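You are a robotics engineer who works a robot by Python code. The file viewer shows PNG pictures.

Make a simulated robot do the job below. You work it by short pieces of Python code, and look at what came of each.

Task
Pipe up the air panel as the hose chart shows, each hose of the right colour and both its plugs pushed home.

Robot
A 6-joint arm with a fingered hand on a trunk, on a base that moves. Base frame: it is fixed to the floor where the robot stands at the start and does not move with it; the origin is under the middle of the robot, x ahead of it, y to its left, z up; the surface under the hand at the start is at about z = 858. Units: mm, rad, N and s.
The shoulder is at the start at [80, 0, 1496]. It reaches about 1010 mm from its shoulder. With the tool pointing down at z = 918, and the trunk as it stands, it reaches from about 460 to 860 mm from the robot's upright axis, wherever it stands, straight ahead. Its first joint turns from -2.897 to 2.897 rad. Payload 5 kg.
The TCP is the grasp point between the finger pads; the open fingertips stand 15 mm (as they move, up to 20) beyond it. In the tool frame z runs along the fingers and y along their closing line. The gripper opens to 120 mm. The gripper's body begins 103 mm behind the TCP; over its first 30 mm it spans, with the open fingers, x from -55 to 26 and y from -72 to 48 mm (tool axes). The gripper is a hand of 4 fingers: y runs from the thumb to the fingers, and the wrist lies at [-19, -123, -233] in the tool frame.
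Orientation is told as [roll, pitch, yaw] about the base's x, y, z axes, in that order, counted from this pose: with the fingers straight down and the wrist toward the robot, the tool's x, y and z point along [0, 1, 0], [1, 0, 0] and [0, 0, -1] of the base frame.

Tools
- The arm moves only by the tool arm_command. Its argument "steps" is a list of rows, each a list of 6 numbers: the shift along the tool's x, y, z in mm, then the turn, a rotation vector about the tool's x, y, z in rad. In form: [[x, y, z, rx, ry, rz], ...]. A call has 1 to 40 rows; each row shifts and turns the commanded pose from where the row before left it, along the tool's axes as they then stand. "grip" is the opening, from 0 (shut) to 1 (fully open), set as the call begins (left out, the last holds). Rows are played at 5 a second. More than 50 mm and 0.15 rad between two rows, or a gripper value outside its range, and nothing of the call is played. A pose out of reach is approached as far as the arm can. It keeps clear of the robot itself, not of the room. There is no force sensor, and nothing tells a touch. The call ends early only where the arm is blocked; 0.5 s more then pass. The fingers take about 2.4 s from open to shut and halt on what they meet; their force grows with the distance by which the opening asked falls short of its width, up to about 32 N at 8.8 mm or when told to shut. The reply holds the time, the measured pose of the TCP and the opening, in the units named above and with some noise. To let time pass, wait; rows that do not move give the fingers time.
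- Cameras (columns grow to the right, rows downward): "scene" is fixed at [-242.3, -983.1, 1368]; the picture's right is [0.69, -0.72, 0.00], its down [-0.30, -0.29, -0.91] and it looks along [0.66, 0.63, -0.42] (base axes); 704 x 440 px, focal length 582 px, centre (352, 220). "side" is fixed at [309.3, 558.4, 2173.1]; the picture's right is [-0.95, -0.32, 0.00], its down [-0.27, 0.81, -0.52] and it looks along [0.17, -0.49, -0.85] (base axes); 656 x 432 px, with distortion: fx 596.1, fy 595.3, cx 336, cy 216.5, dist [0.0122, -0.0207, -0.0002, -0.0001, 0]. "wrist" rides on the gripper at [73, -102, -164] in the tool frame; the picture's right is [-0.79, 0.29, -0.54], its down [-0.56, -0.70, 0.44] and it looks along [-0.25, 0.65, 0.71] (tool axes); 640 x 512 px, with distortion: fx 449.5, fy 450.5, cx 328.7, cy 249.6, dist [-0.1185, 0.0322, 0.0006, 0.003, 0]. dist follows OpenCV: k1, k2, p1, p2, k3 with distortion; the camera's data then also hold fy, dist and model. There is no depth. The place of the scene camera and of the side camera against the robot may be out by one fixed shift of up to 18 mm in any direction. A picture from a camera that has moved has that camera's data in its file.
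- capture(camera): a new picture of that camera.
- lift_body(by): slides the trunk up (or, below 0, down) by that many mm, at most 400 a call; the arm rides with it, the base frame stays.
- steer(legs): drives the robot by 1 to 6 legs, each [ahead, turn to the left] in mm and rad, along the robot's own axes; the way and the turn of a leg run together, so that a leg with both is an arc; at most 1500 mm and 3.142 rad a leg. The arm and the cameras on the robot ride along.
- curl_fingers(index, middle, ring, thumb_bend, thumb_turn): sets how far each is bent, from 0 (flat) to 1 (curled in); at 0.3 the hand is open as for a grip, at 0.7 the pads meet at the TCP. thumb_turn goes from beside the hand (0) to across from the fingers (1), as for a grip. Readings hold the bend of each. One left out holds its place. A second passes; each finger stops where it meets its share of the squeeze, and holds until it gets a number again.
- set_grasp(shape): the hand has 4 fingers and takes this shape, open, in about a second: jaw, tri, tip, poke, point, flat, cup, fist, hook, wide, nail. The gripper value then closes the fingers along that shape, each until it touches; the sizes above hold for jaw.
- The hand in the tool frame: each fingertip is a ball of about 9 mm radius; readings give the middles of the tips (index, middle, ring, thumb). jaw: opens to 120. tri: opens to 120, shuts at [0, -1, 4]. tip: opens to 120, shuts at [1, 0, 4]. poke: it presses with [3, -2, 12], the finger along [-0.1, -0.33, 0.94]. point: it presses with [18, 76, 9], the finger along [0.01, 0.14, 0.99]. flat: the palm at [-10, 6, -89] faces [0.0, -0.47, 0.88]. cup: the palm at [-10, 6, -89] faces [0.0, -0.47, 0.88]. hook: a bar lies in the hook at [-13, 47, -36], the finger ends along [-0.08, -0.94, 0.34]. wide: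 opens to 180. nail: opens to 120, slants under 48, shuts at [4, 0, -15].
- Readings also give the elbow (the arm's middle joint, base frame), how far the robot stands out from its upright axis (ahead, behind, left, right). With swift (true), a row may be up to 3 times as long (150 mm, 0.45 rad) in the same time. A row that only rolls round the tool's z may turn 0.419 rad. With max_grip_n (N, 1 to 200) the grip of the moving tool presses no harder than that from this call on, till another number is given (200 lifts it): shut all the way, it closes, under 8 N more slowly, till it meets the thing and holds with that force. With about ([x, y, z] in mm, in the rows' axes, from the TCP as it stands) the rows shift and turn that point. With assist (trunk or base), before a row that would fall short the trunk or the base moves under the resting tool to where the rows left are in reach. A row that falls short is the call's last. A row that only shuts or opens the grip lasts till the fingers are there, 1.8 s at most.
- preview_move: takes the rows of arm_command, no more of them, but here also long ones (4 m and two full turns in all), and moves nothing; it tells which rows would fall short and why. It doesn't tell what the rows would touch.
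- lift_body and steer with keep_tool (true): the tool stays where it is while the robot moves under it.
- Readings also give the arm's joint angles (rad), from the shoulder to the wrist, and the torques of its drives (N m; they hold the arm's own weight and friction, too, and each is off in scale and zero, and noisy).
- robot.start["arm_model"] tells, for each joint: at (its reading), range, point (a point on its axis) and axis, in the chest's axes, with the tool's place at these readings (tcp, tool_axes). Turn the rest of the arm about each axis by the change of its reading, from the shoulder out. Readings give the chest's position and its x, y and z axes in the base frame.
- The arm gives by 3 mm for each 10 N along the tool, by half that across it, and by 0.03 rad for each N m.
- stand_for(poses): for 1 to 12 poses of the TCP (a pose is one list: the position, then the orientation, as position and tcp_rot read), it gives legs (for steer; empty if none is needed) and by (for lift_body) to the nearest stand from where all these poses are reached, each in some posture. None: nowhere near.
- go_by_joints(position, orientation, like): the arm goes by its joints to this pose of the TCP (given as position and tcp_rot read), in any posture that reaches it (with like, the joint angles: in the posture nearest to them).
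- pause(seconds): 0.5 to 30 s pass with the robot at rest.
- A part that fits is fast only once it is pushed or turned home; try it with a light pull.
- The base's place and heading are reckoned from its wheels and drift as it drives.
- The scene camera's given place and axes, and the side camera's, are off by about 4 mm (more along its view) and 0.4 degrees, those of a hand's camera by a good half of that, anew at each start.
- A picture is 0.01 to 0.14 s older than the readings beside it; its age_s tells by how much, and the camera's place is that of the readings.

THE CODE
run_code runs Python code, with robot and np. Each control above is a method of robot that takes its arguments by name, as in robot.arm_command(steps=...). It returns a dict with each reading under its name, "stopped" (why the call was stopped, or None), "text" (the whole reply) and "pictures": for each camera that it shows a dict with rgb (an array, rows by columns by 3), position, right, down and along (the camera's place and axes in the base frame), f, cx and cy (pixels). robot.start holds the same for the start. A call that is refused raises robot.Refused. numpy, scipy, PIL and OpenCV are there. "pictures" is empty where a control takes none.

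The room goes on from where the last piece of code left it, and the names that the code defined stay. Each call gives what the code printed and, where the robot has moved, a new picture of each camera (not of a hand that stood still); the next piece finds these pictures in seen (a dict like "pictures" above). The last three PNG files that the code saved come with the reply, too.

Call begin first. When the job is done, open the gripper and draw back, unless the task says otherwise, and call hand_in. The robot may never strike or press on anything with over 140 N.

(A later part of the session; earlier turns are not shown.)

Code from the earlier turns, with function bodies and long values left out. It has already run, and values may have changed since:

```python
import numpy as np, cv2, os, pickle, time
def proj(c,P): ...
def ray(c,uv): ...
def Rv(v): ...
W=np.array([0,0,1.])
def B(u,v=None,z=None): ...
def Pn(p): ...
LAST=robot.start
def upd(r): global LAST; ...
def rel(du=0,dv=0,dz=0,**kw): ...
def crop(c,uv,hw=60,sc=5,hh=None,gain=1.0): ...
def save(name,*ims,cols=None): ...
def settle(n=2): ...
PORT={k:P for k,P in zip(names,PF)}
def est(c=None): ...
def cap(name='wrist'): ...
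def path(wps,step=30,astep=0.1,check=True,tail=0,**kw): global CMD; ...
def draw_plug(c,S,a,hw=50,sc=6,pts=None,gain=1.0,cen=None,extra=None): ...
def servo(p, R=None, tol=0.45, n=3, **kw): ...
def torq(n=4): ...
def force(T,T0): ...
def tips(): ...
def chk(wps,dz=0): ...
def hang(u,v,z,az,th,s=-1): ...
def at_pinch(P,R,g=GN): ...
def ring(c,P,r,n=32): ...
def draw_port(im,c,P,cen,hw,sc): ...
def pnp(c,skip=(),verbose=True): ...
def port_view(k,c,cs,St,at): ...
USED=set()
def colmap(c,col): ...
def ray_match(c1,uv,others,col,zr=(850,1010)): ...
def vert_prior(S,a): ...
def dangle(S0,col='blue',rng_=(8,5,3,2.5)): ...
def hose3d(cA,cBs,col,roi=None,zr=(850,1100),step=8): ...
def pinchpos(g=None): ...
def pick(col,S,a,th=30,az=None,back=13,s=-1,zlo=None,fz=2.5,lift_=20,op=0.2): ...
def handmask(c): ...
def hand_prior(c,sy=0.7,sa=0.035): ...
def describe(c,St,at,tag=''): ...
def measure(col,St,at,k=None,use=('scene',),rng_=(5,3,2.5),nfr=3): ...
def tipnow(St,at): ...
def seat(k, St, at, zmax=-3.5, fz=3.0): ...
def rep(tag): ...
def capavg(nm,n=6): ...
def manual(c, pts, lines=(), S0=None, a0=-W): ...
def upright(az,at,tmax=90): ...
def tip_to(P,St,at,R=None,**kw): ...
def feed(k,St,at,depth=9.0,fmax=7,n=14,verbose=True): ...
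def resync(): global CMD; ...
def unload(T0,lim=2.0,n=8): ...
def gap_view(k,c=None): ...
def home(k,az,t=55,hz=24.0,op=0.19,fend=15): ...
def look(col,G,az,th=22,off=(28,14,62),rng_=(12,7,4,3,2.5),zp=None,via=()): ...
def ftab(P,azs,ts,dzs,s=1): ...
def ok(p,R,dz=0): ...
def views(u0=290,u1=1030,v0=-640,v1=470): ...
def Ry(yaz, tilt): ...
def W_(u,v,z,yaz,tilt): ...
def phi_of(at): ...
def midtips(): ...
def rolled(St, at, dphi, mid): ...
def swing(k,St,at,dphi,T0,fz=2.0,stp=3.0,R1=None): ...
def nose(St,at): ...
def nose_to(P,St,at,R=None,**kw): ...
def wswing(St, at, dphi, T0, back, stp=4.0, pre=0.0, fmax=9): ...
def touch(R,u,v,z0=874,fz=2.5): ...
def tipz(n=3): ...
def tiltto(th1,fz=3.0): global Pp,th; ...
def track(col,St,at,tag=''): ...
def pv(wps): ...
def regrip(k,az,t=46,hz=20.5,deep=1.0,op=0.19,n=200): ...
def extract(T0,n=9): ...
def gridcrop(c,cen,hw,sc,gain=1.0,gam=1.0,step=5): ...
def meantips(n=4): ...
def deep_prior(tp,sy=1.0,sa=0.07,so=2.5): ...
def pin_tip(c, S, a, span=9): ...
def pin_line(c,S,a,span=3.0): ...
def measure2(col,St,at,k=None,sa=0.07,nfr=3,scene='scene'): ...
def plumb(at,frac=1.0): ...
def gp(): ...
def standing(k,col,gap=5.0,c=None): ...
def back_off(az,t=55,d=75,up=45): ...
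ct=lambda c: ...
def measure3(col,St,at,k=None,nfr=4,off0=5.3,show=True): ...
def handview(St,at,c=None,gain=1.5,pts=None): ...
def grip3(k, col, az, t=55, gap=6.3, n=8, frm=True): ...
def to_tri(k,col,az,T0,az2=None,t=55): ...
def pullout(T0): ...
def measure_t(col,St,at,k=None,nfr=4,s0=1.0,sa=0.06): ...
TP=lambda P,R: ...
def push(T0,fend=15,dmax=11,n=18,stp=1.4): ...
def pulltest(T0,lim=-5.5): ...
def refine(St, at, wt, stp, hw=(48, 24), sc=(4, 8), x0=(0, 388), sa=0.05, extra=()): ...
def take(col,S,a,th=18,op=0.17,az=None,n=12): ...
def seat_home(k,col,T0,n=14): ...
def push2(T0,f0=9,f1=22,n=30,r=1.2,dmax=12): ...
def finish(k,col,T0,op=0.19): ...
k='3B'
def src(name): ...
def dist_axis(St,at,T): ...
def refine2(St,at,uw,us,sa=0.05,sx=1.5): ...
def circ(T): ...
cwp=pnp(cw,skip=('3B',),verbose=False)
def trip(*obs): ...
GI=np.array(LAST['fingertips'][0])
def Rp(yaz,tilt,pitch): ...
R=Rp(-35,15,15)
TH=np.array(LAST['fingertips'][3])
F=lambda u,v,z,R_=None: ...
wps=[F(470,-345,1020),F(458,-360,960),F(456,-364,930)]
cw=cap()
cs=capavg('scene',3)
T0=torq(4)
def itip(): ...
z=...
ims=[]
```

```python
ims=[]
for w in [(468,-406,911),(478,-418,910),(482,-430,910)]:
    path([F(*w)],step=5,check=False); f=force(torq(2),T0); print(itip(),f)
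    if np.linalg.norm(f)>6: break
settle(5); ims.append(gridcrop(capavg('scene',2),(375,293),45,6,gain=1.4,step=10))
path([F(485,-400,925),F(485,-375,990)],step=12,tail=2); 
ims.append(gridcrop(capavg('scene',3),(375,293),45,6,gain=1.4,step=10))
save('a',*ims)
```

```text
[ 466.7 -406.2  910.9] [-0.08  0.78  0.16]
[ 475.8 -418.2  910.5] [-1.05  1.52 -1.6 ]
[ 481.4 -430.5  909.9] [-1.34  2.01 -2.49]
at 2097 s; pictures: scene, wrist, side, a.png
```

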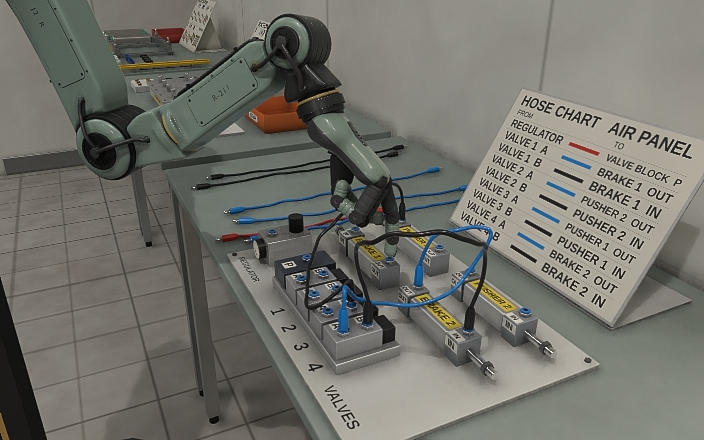

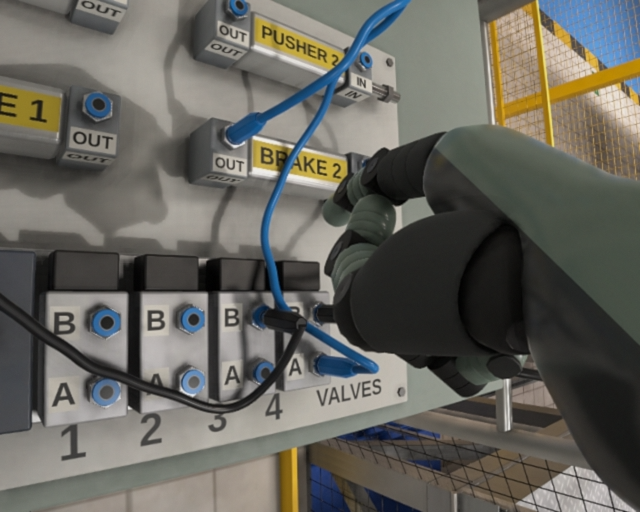

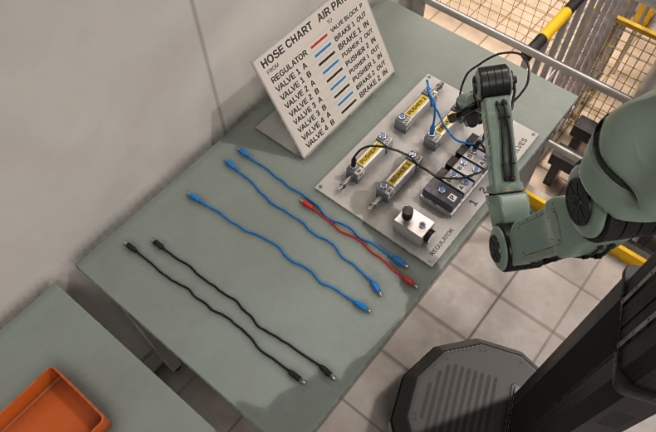

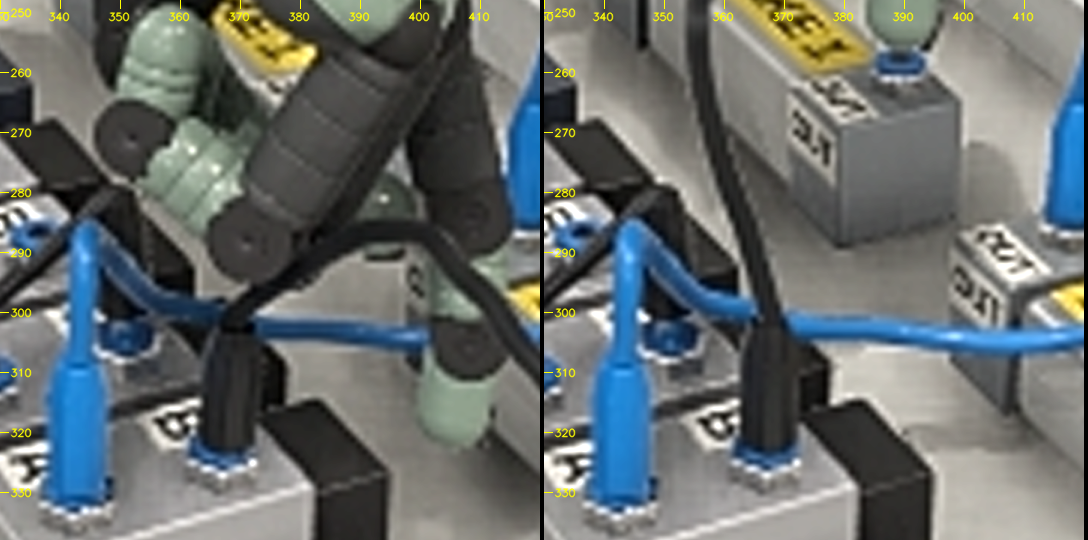

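```python
cw=pnp(capavg('wrist',3),skip=('3B',),verbose=False); cs=capavg('scene',6); cd=capavg('side',4)
S,a,im=standing(k,'black',7.5,c=cw)
save('a',gridcrop(cw,proj(cw,PORT[k]+[0,0,15])[0],40,9,gain=1.2,gam=0.75,step=10),gridcrop(cs,(351,294),20,18,gain=1.5,gam=0.8,step=5),im)
for uv in [(277,295),(280,303),(272,280),(266,250),(310,328),(330,343),(350,355)]:
    P,s=ray_match(cw,np.array(uv,float),[cs,cd],'blue'); P2,s2=ray_match(cw,np.array(uv,float),[cs],'blue'); print(uv,Pn(P).round(1),round(s,2),Pn(P2).round(1),round(s2,2))
```

```text
standing 3B gap 10.4 lean [ 0.07 -0.01] n 43 rms 0.62
(277, 295) [ 438.5 -377.9  920.5] 0.22 [ 438.5 -377.9  920.5] 0.88
(280, 303) [ 433.2 -377.5  924.5] 0.1 [ 433.2 -378.8  922.5] 0.86
(272, 280) [ 448.7 -378.9  913. ] 0.04 [ 448.7 -379.2  912.5] 0.06
(266, 250) [ 469.9 -379.1  905.5] 0.03 [ 469.9 -379.1  905.5] 0.86
(310, 328) [ 408.6 -458.2  850. ] 0.0 [ 415.9 -397.6  930. ] 0.7
(330, 343) [ 393.4 -480.9  850. ] 0.0 [ 405.5 -408.4  937.5] 0.82
(350, 355) [ 379.8 -505.3  850. ] 0.0 [ 399.8 -405.4  960.5] 0.9
at 2097 s; pictures: a.png
```

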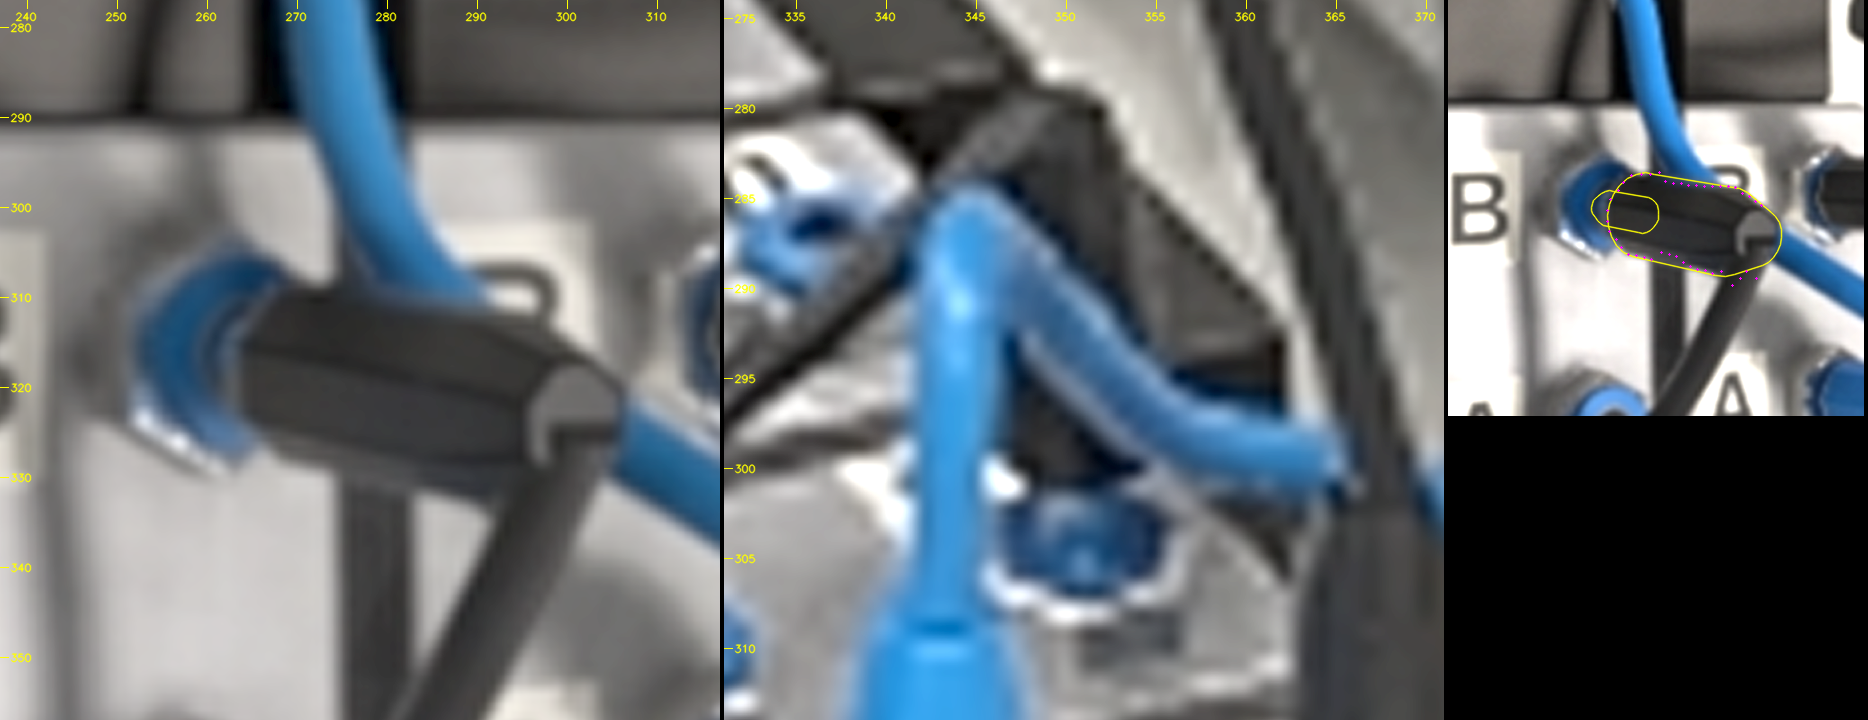

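```python
top,r_=trip((cw,(301,323)),(cs,(349.6,280.3))); print(top,r_,Pn(S-a*32))
R=Rp(-30,4,8); GI=np.array(LAST['fingertips'][0]); print(GI)
tp=np.array(top)
wps=[F(450,-372,1005),F(tp[0],tp[1],tp[2]+30),F(tp[0],tp[1],tp[2]+16)]
print(chk(wps+[F(425,-371,950)]))
path(wps[:2],step=15,astep=0.06); print(servo(*wps[2],step=5))
cw=pnp(capavg('wrist',2),skip=('3B',),verbose=False); cs=capavg('scene',4)
Pt=B(*itip())
save('a',draw_plug(cw,S,a,40,8,cen=proj(cw,B(*tp))[0],gain=1.5,extra=[B(*tp),Pt]),draw_plug(cs,S,a,24,13,cen=(351,280),gain=1.6,extra=[B(*tp),Pt]),gridcrop(cs,(351,280),24,13,gain=1.5,gam=0.8,step=5))
```

```text
[ 421.4 -373.2  953.3] [array([-0.1,  0.1]), array([ 0.1, -0. ])] [ 420.91 -371.31  956.18]
[18.  74.8 -0.2]
sim err 0.0 margin 0.27 jump 0.12 [ 1.38  0.08  1.98  0.19 -1.58 -0.48]
True
[-0.3   0.42  0.35]
at 2101 s; pictures: scene, wrist, side, a.png
```

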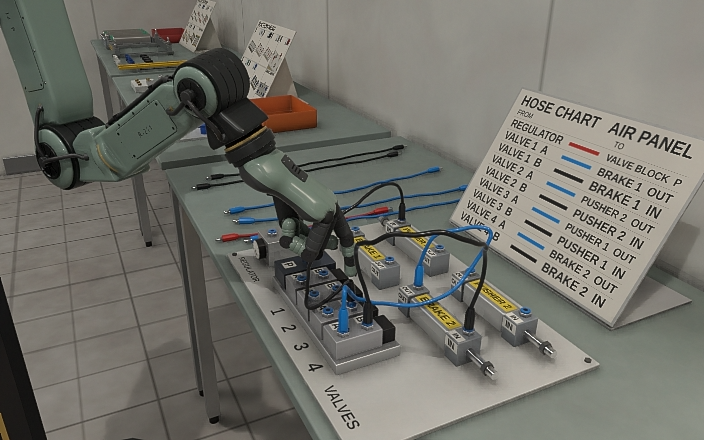

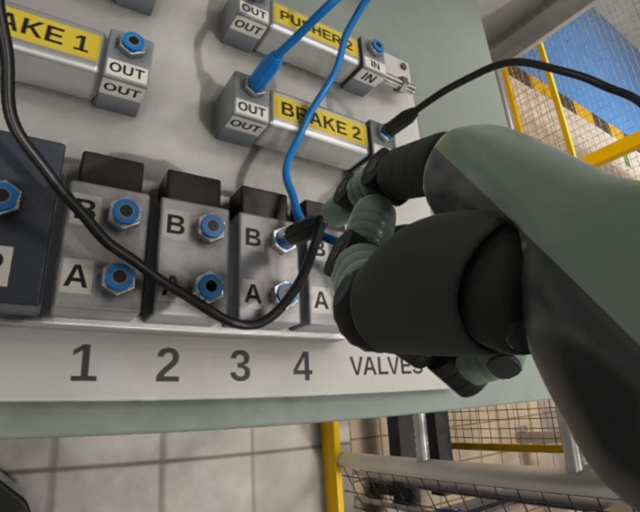

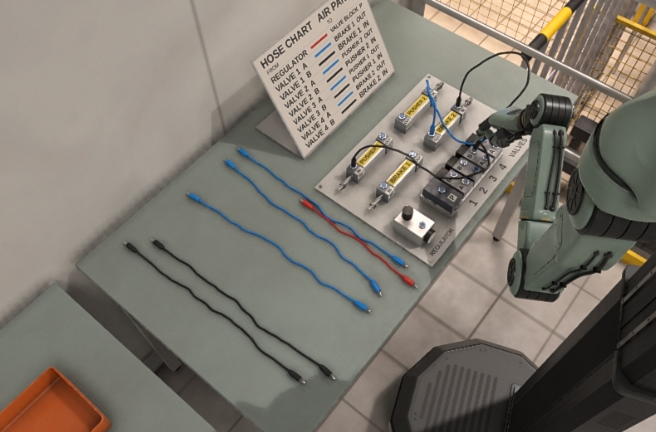

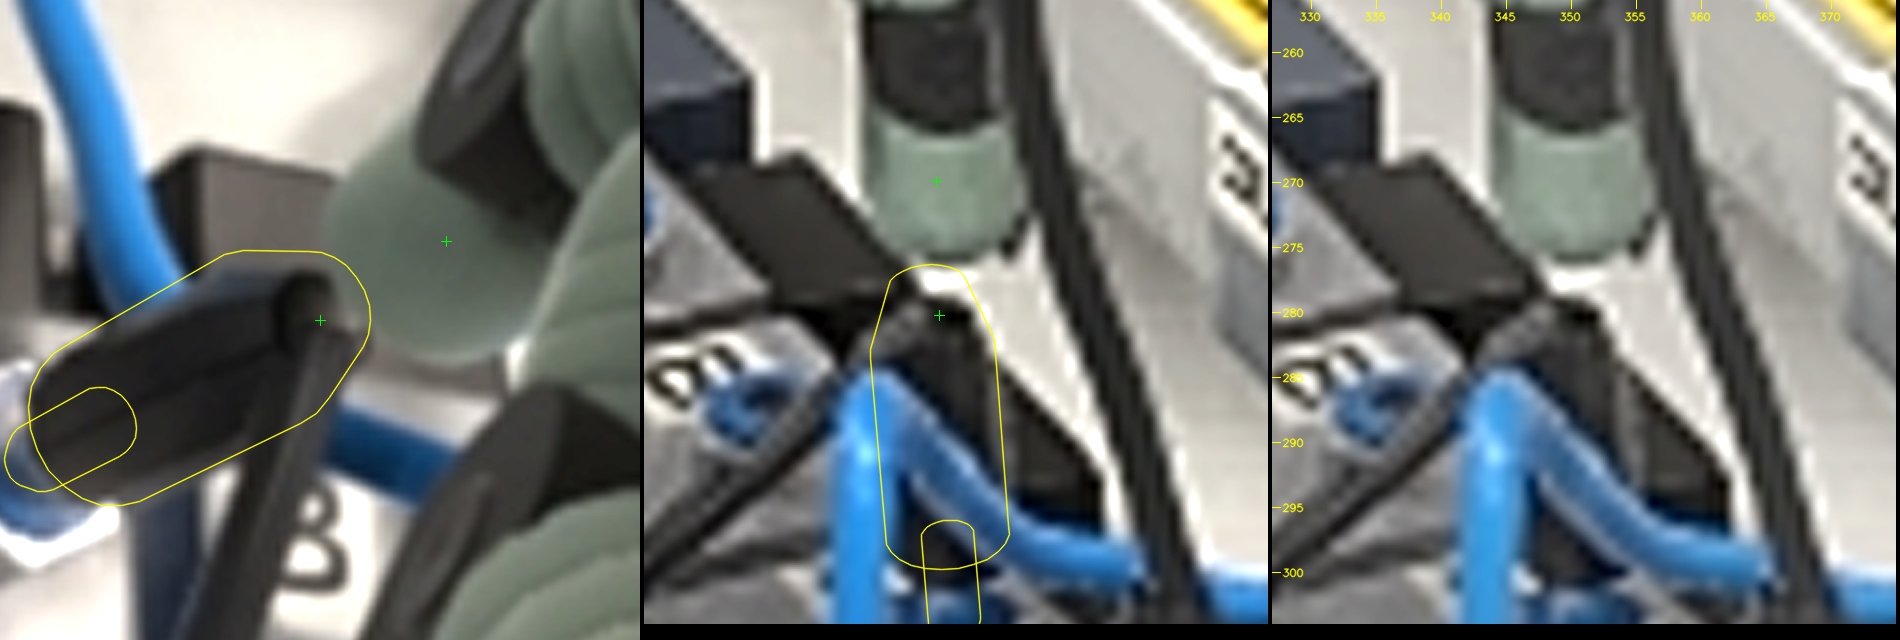

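```python
rel(1,0.5,0,check=False); T0=torq(4); log=[]
for i in range(10):
    rel(dz=-1.5,check=False); f=force(torq(2),T0); log.append((itip()[2],f.round(1)))
    if f[2]>2.0: break
print(log); print(itip())
e=Pn(PORT[k])[:2]-itip()[:2]; print(e)
rel(e[0]*0.5,e[1]*0.5,-0.7,check=False); print(itip(),force(torq(2),T0))
rel(e[0]*0.5,e[1]*0.5,-0.7,check=False); print(itip(),force(torq(2),T0))
for i in range(6):
    rel(dz=-1.3,check=False); f=force(torq(2),T0); print(itip(),f)
    if f[2]>6: break
cw=cap(); cs=capavg('scene',4); print(LAST['fingertips'][0])
save('a',gridcrop(cw,proj(cw,B(*tp))[0],40,8,gain=1.3,gam=0.8,step=10),gridcrop(cs,(351,286),24,13,gain=1.5,gam=0.8,step=5))
```

```text
[(np.float64(968.8), array([-0.1, -0.3, -0.2])), (np.float64(966.8), array([-0.2, -0.2,  0.1])), (np.float64(964.7), array([-0.7,  0.4,  2.3]))]
[ 422.5 -372.4  964.7]
[1.97 0.53]
[ 423.2 -372.6  964.1] [-0.21 -0.19  0.96]
[ 424.7 -372.8  963.6] [-0.33 -0.01  2.14]
[ 424.8 -372.   963.5] [ 0.35 -0.51  1.82]
[ 424.9 -372.   962.1] [ 0.15 -0.33  2.61]
[ 424.2 -372.2  961.6] [ 0.23 -0.4   3.58]
[ 424.4 -372.   960.8] [ 0.41 -0.31  4.33]
[ 425.2 -372.2  960. ] [ 1.26 -0.34  3.85]
[ 425.7 -372.6  959.4] [ 0.7  -0.49  5.38]
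[17.1, 76.6, -0.8]
at 2115 s; pictures: scene, wrist, side, a.png
```

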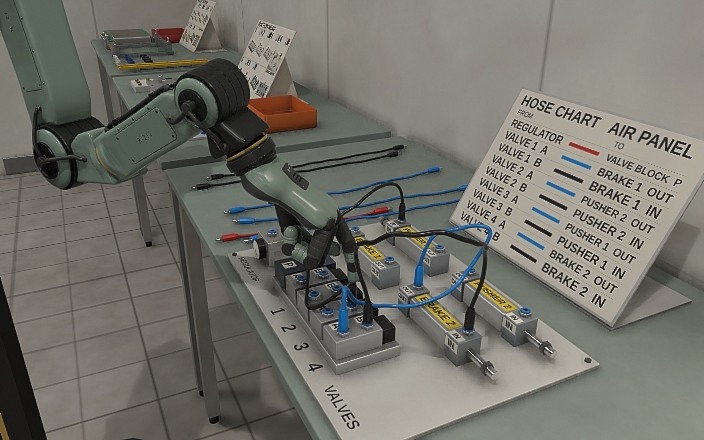

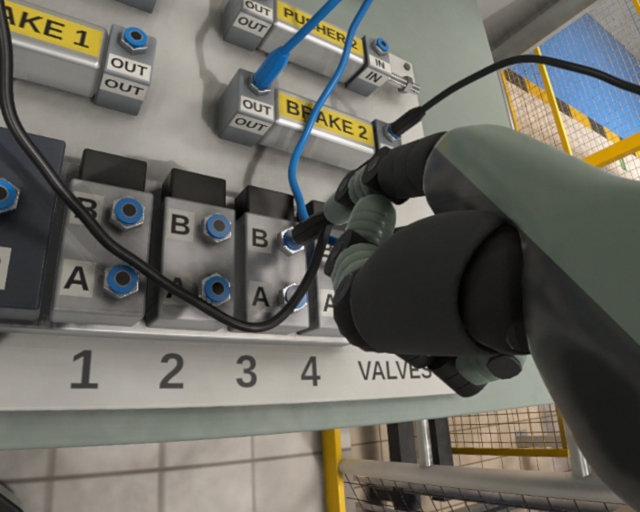

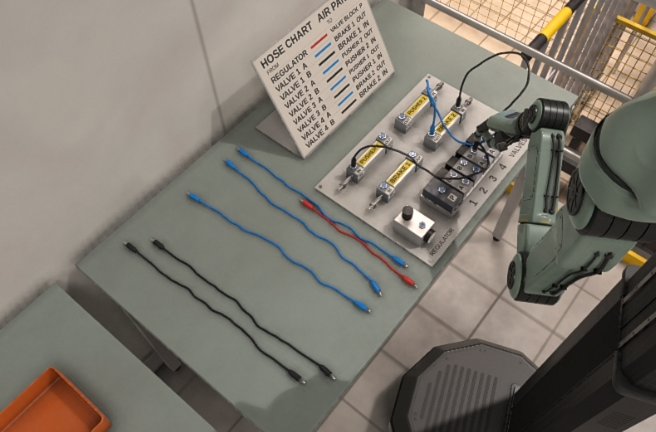

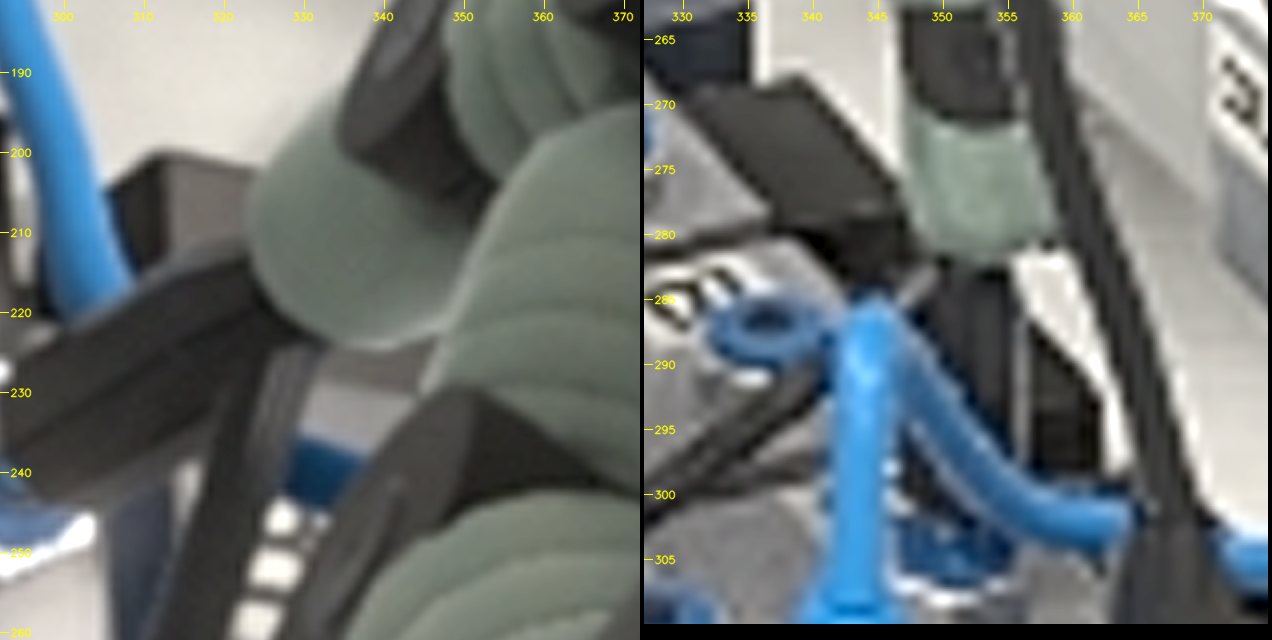

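```python
open('lib41.py','w').write('''
def ftip(i=0):
    p,R_=est(); return Pn(p+R_@np.array(LAST['fingertips'][i]))
def press(k,T0,f1=20,n=26,r=1.0,zhome=None,off=(0,0)):
    P=Pn(PORT[k]); log=[]; f=force(torq(2),T0); z0=ftip()[2]; zp=z0; fp=f[2]; click=None
    for i in range(n):
        ft=min(f1,8+i*0.8); an=i*2*np.pi/6; tgt=P[:2]+off+r*np.array([np.cos(an),np.sin(an)])*(i>=2 and click is None)
        e=np.clip(tgt-ftip()[:2],-2,2)*0.7; dz=-np.clip((ft-f[2])*0.5,-1.0,1.8)
        rel(e[0],e[1],dz,check=False); f=force(torq(2),T0); q=ftip(); log.append('%.1f:%.1f'%(q[2]-P[2],f[2]))
        if click is None and zp-q[2]>2.2 and f[2]<fp+0.3 and fp>7: click=i; log.append('CLICK')
        fp,zp=f[2],q[2]
        if zhome is not None and q[2]-P[2]<zhome and f[2]>14: break
        if f[2]>f1+3 or np.linalg.norm(q[:2]-P[:2])>6: break
    print('press h:F',' '.join(log),'F',f,'xy',(q-P)[:2].round(1),LAST['fingertips'][0])
''')
exec(open('lib41.py').read())
press(k,T0,f1=18,n=20,zhome=40.5)
cw=cap(); cs=capavg('scene',4)
save('a',gridcrop(cw,proj(cw,B(*tp)-[0,0,15])[0],40,8,gain=1.3,gam=0.8,step=10),gridcrop(cs,(351,290),24,13,gain=1.5,gam=0.8,step=5))
```

```text
press h:F 46.5:7.6 45.3:5.2 45.0:8.3 44.4:9.2 43.4:9.6 43.7:11.1 43.7:10.7 41.9:12.5 43.3:12.0 39.1:10.9 CLICK 38.4:11.0 39.6:12.3 38.4:15.2 F [ 3.21 -1.51 15.19] xy [ 2.  -0.8] [18.3, 81.1, -2.5]
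at 2130 s; pictures: scene, wrist, side, a.png
```

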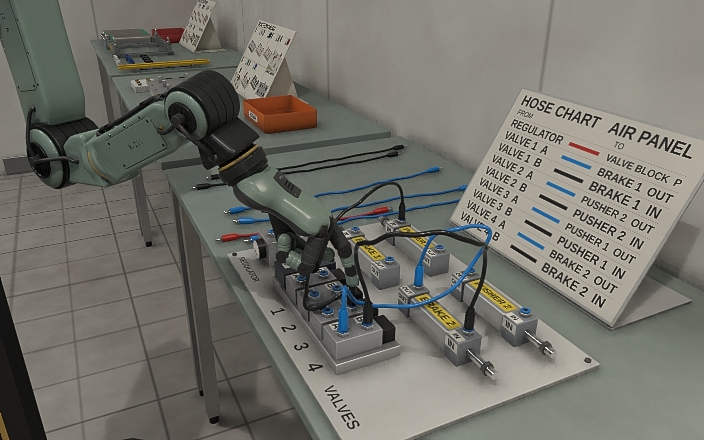

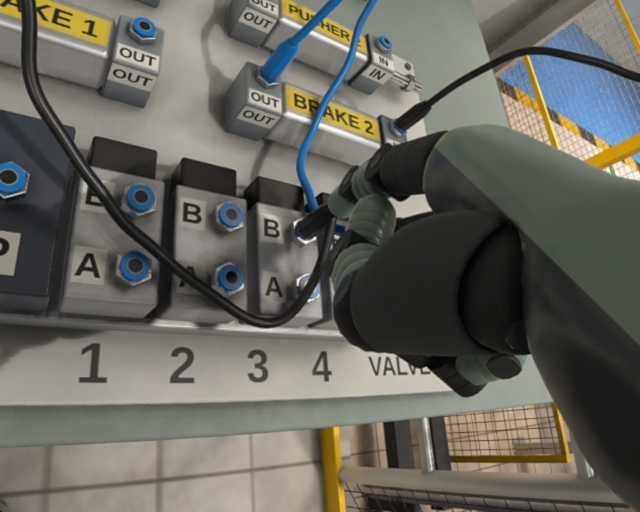

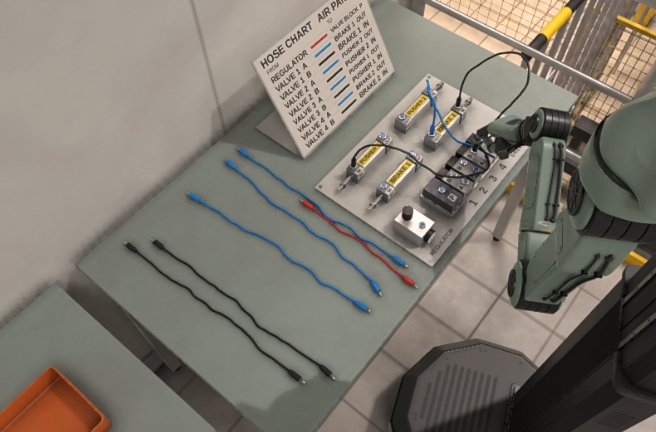

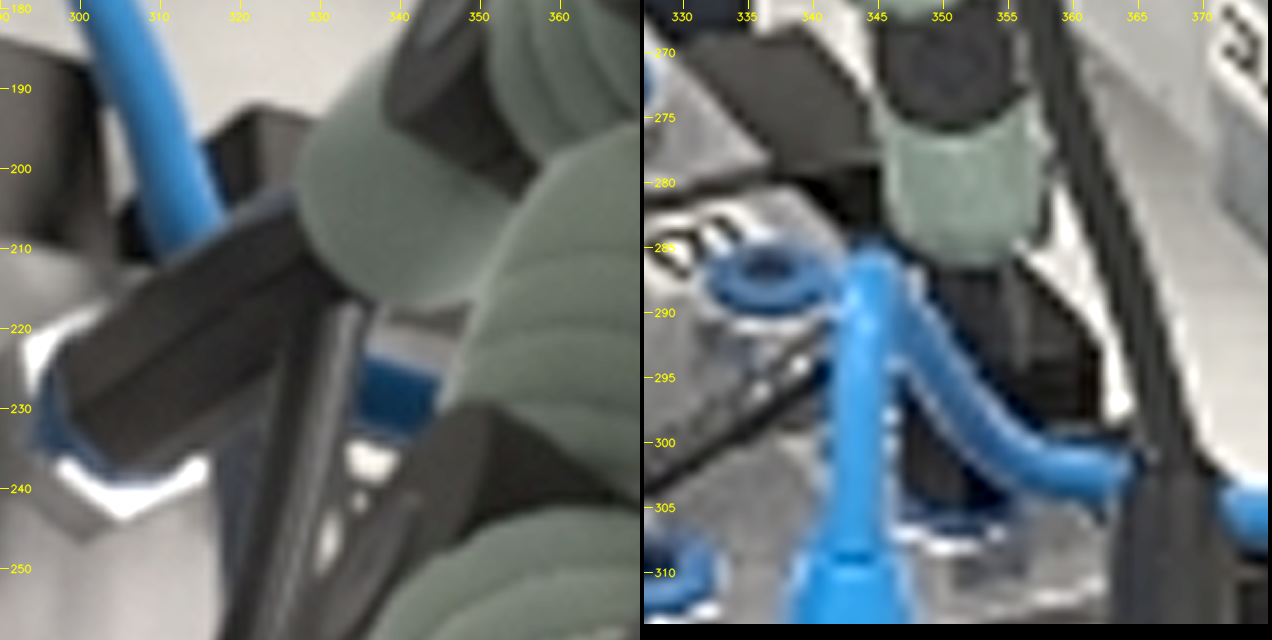

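```python
unload(T0); rel(0,0,25,step=8,check=False,tail=1); resync()
cw=pnp(capavg('wrist',2),skip=('3B',),verbose=False); cs=capavg('scene',5); cd=capavg('side',3)
save('a',draw_plug(cw,PORT[k],-W,36,8,gain=1.5),gridcrop(cs,(358,305),28,11,gain=1.5,gam=0.8,step=5))
H=hose3d(cw,[cs,cd],'black',roi=(340,700,-380,-100),zr=(900,1060),step=14); print(H[np.argsort(H[:,1])].round(0) if len(H) else H)
```

```text
[[ 413. -380. 1007.    1.]
 [ 356. -363. 1056.   13.]
 [ 422. -363.  993.    8.]
 [ 414. -358.  948.   11.]
 [ 354. -356. 1052.   22.]
 [ 384. -353. 1021.    3.]
 [ 386. -347. 1018.    3.]
 [ 407. -346. 1057.    8.]
 [ 410. -340. 1051.   26.]
 [ 445. -339.  908.   19.]
 [ 376. -317.  913.    1.]
 [ 403. -317. 1008.    7.]
 [ 446. -293.  904.   11.]
 [ 395. -293. 1022.    1.]
 [ 387. -291.  910.    6.]
 [ 442. -277.  917.   20.]
 [ 395. -270.  934.    7.]
 [ 387. -268.  938.    4.]
 [ 392. -267. 1003.    3.]
 [ 452. -252.  901.    2.]
 [ 428. -251.  962.    3.]
 [ 457. -247.  906.    5.]
 [ 371. -245.  982.    3.]
 [ 415. -238.  912.    3.]
 [ 370. -236.  983.    2.]
 [ 375. -236.  983.    5.]
 [ 410. -223.  933.    3.]
 [ 440. -217.  945.    9.]
 [ 375. -216. 1010.    5.]
 [ 421. -215.  999.    1.]
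 [ 444. -214.  949.    9.]]
at 2140 s; pictures: scene, wrist, side, a.png
```

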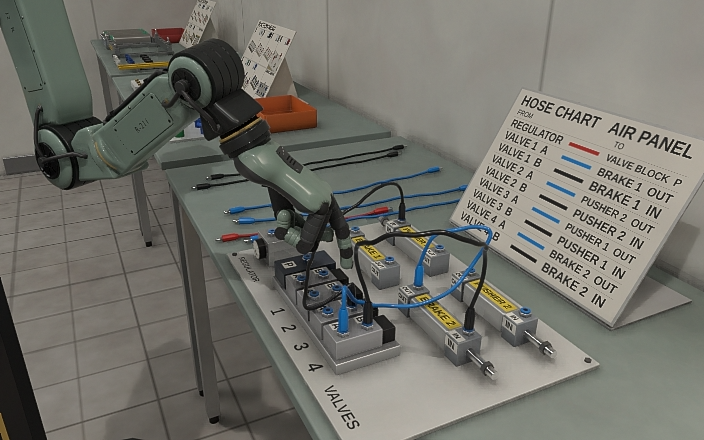

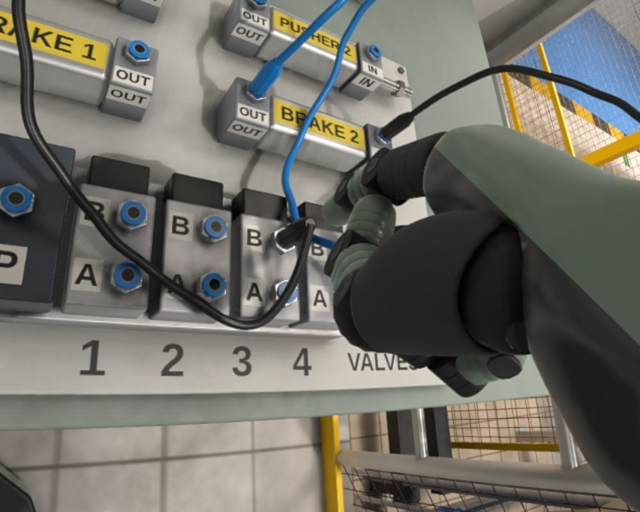

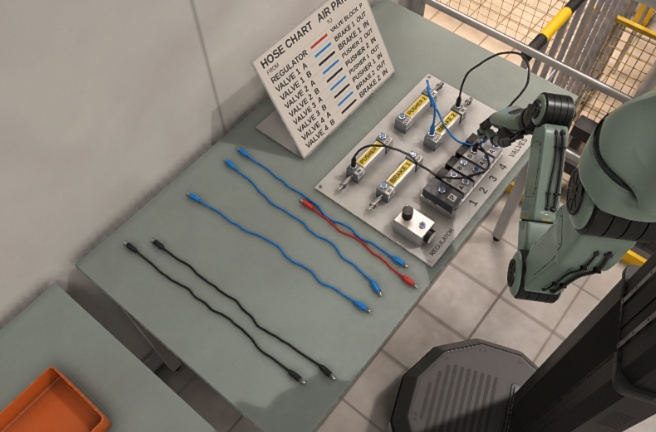

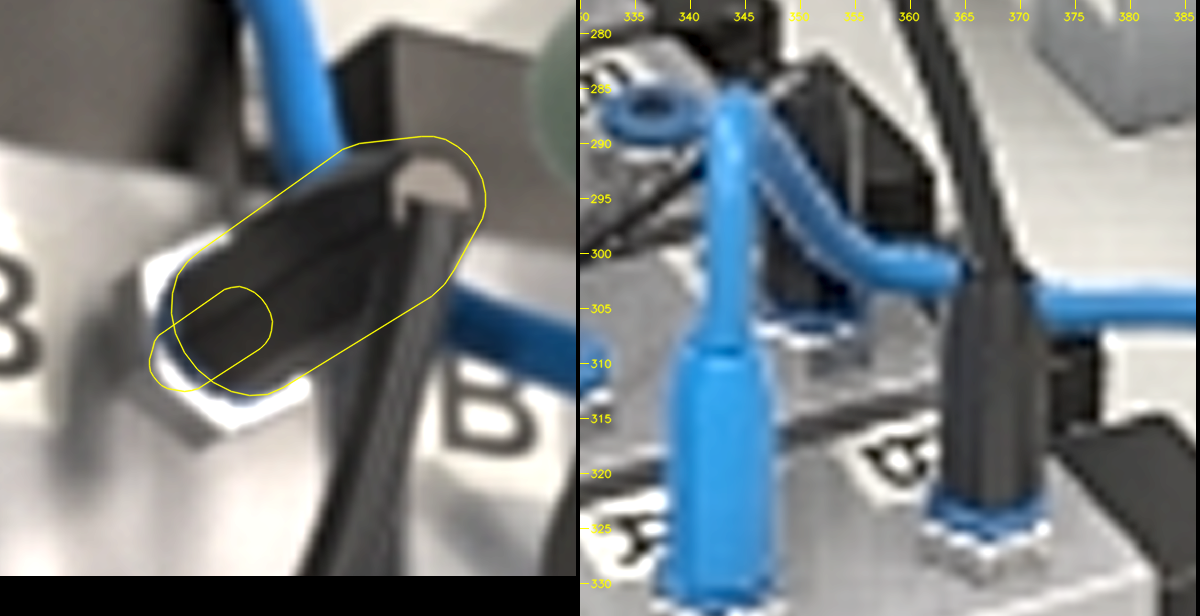

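```python
USED.add('3B') if isinstance(USED,set) else USED.append('3B'); print(USED)
open('lib42.py','w').write('''
def polyd(q,L):
    L=np.array(L,float); A,D=L[:-1],L[1:]-L[:-1]; t=np.clip(((q[:,None]-A)*D).sum(2)/(D*D).sum(1),0,1)
    return np.linalg.norm(q[:,None]-A-t[...,None]*D,axis=2).min(1)
def curve3(c1,pts,others,zr=(860,1100)):
    out=[]
    for uv in pts:
        o,d=ray(c1,np.array(uv,float)); zs=np.arange(zr[0],zr[1],0.5); PP=o+np.outer((zs-o[2])/d[2],d); PP=PP[(PP-o)@d>30]
        e=sum(polyd(proj(c,PP),L)**2 for c,L in others); i=e.argmin(); out.append(np.r_[Pn(PP[i]),np.sqrt(e[i])])
    return np.array(out).round(0)
''')
exec(open('lib42.py').read())
Ls=[(349,284),(343,289),(330,298),(315,305),(308,300),(305,280),(307,262),(315,240),(330,222),(355,205),(375,187),(390,183),(402,192)]
Ld=[(476,140),(484,152),(487,163),(480,171),(460,177),(440,178),(420,166),(400,160),(378,149),(362,148),(354,156)]
print(curve3(cw,[(303,265),(285,300),(262,321),(235,322),(200,303),(150,268),(105,230),(70,185),(38,145),(24,100),(25,50),(18,5)],[(cs,Ls),(cd,Ld)]))
print(curve3(cs,[(355,205),(375,187),(390,183),(402,192)],[(cd,Ld)]))
save('a',gridcrop(cd,(420,160),80,6,gain=1.2,step=10),gridcrop(cs,(350,245),80,6,gain=1.3,step=10))
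```

```text
{'4A', 'P1IN', '4B', 'B2OUT', 'B2IN', '3B'}
[[ 399. -371.  935.    1.]
 [ 379. -364.  923.    2.]
 [ 366. -349.  922.    3.]
 [ 366. -336.  912.    6.]
 [ 378. -316.  904.    3.]
 [ 391. -282.  922.    2.]
 [ 406. -256.  932.    1.]
 [ 423. -236.  941.    0.]
 [ 437. -219.  947.    1.]
 [ 454. -210.  956.    0.]
 [ 473. -207.  967.    2.]
 [ 493. -200.  972.    1.]]
[[ 525. -184.  976.    0.]
 [ 575. -164.  994.    0.]
 [ 613. -152.  992.    0.]
 [ 638. -154.  970.    0.]]
at 2140 s; pictures: a.png
```

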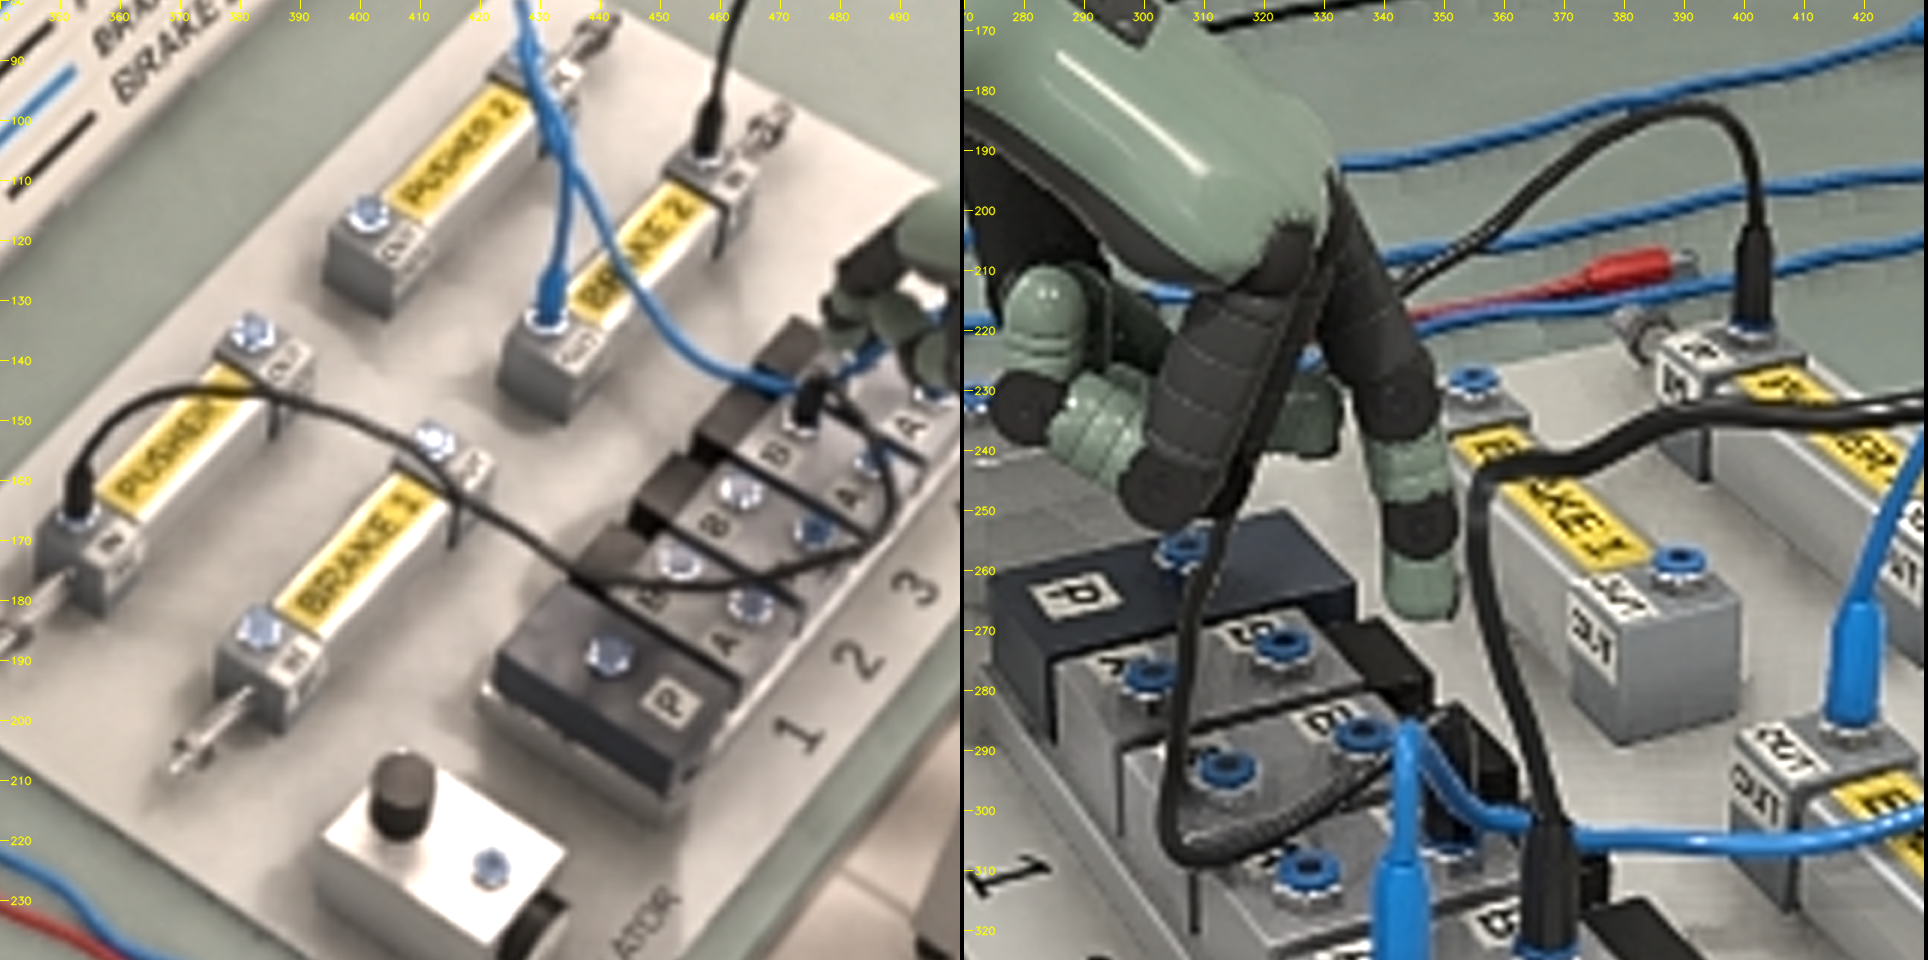

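```python
R=Rp(-15,10,8); GI=np.array([18,75,-0.2])
wps=[F(400,-340,1000),F(352,-298,975),F(352,-297,930)]
print(chk(wps+[F(352,-297,916),F(470,-297,916),F(570,-310,905)]))
for w in wps: print(ok(*w))
```

```text
sim err 0.0 margin 0.27 jump 0.10 [ 1.05  0.18  1.71  0.07 -1.36 -0.48]
True
0.29
0.32
0.42
at 2140 s; pictures: none, as the robot has not moved
```

```python
path(wps,step=20,astep=0.08); T0=torq(3); path([F(354,-297,917)],step=6,tail=1); ims=[]
def shot(cen=(370,270),hw=80,sc=3): return crop(capavg('scene',2),cen,hw,sc,gain=1.4)
ims.append(shot())
for w in [(400,-297,917),(440,-297,917),(485,-300,915)]:
    path([F(*w)],step=10,check=False); ims.append(shot()); print(itip(),force(torq(2),T0))
save('a',*ims)
```

```text
[ 398.8 -296.8  918. ] [-0.85  1.19  0.49]
[ 438.8 -296.8  919.1] [ 0.36  0.55 -0.61]
[ 485.7 -300.5  916.8] [ 0.58  0.89 -1.99]
at 2151 s; pictures: scene, wrist, side, a.png
```

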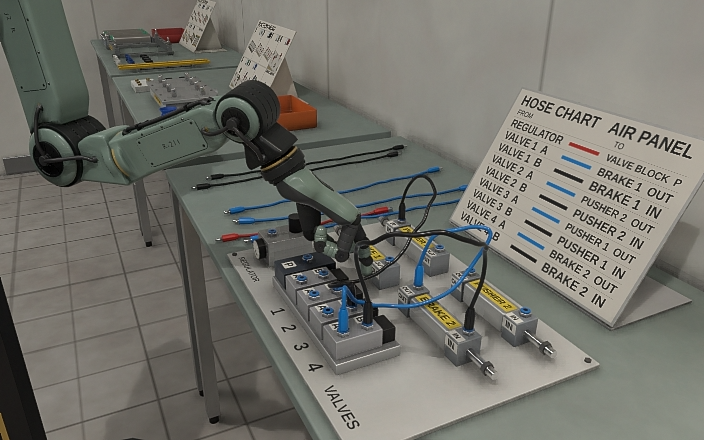

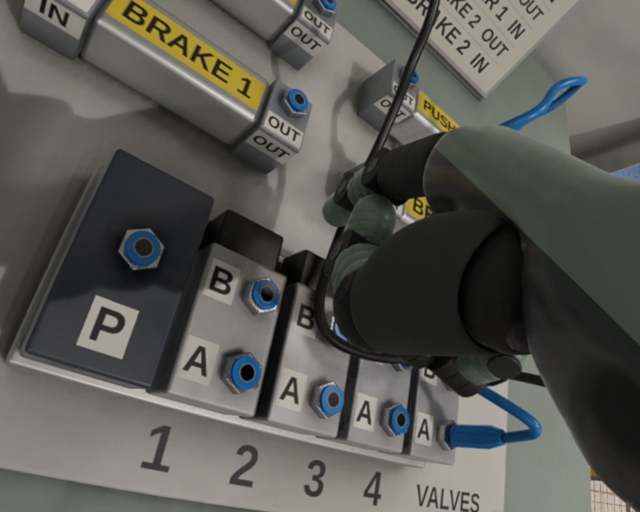

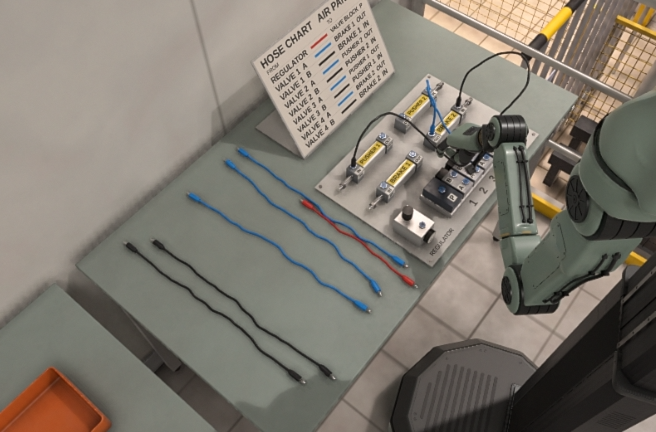

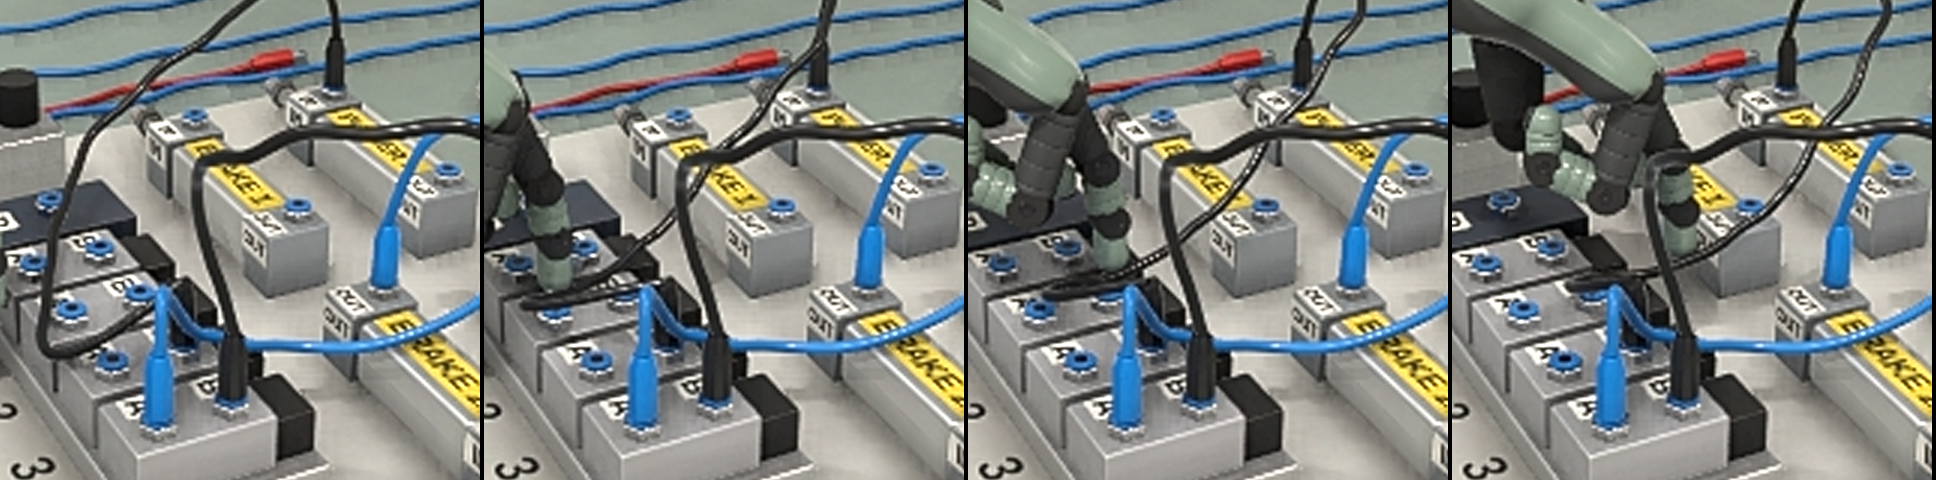

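```python
ims=[]
for w in [(480,-330,913),(485,-362,914),(505,-385,916)]:
    path([F(*w)],step=10,check=False); ims.append(shot()); print(itip(),force(torq(2),T0))
settle(8)
path([F(495,-345,925),F(490,-310,990)],step=14,tail=2); ims.append(shot())
save('a',*ims)
```

```text
[ 479.5 -330.4  914.5] [ 0.3   1.19 -1.66]
[ 484.2 -361.7  915. ] [ 1.38  0.99 -3.62]
[ 504.3 -384.6  917.3] [ 0.69  1.16 -4.06]
at 2160 s; pictures: scene, wrist, side, a.png
```

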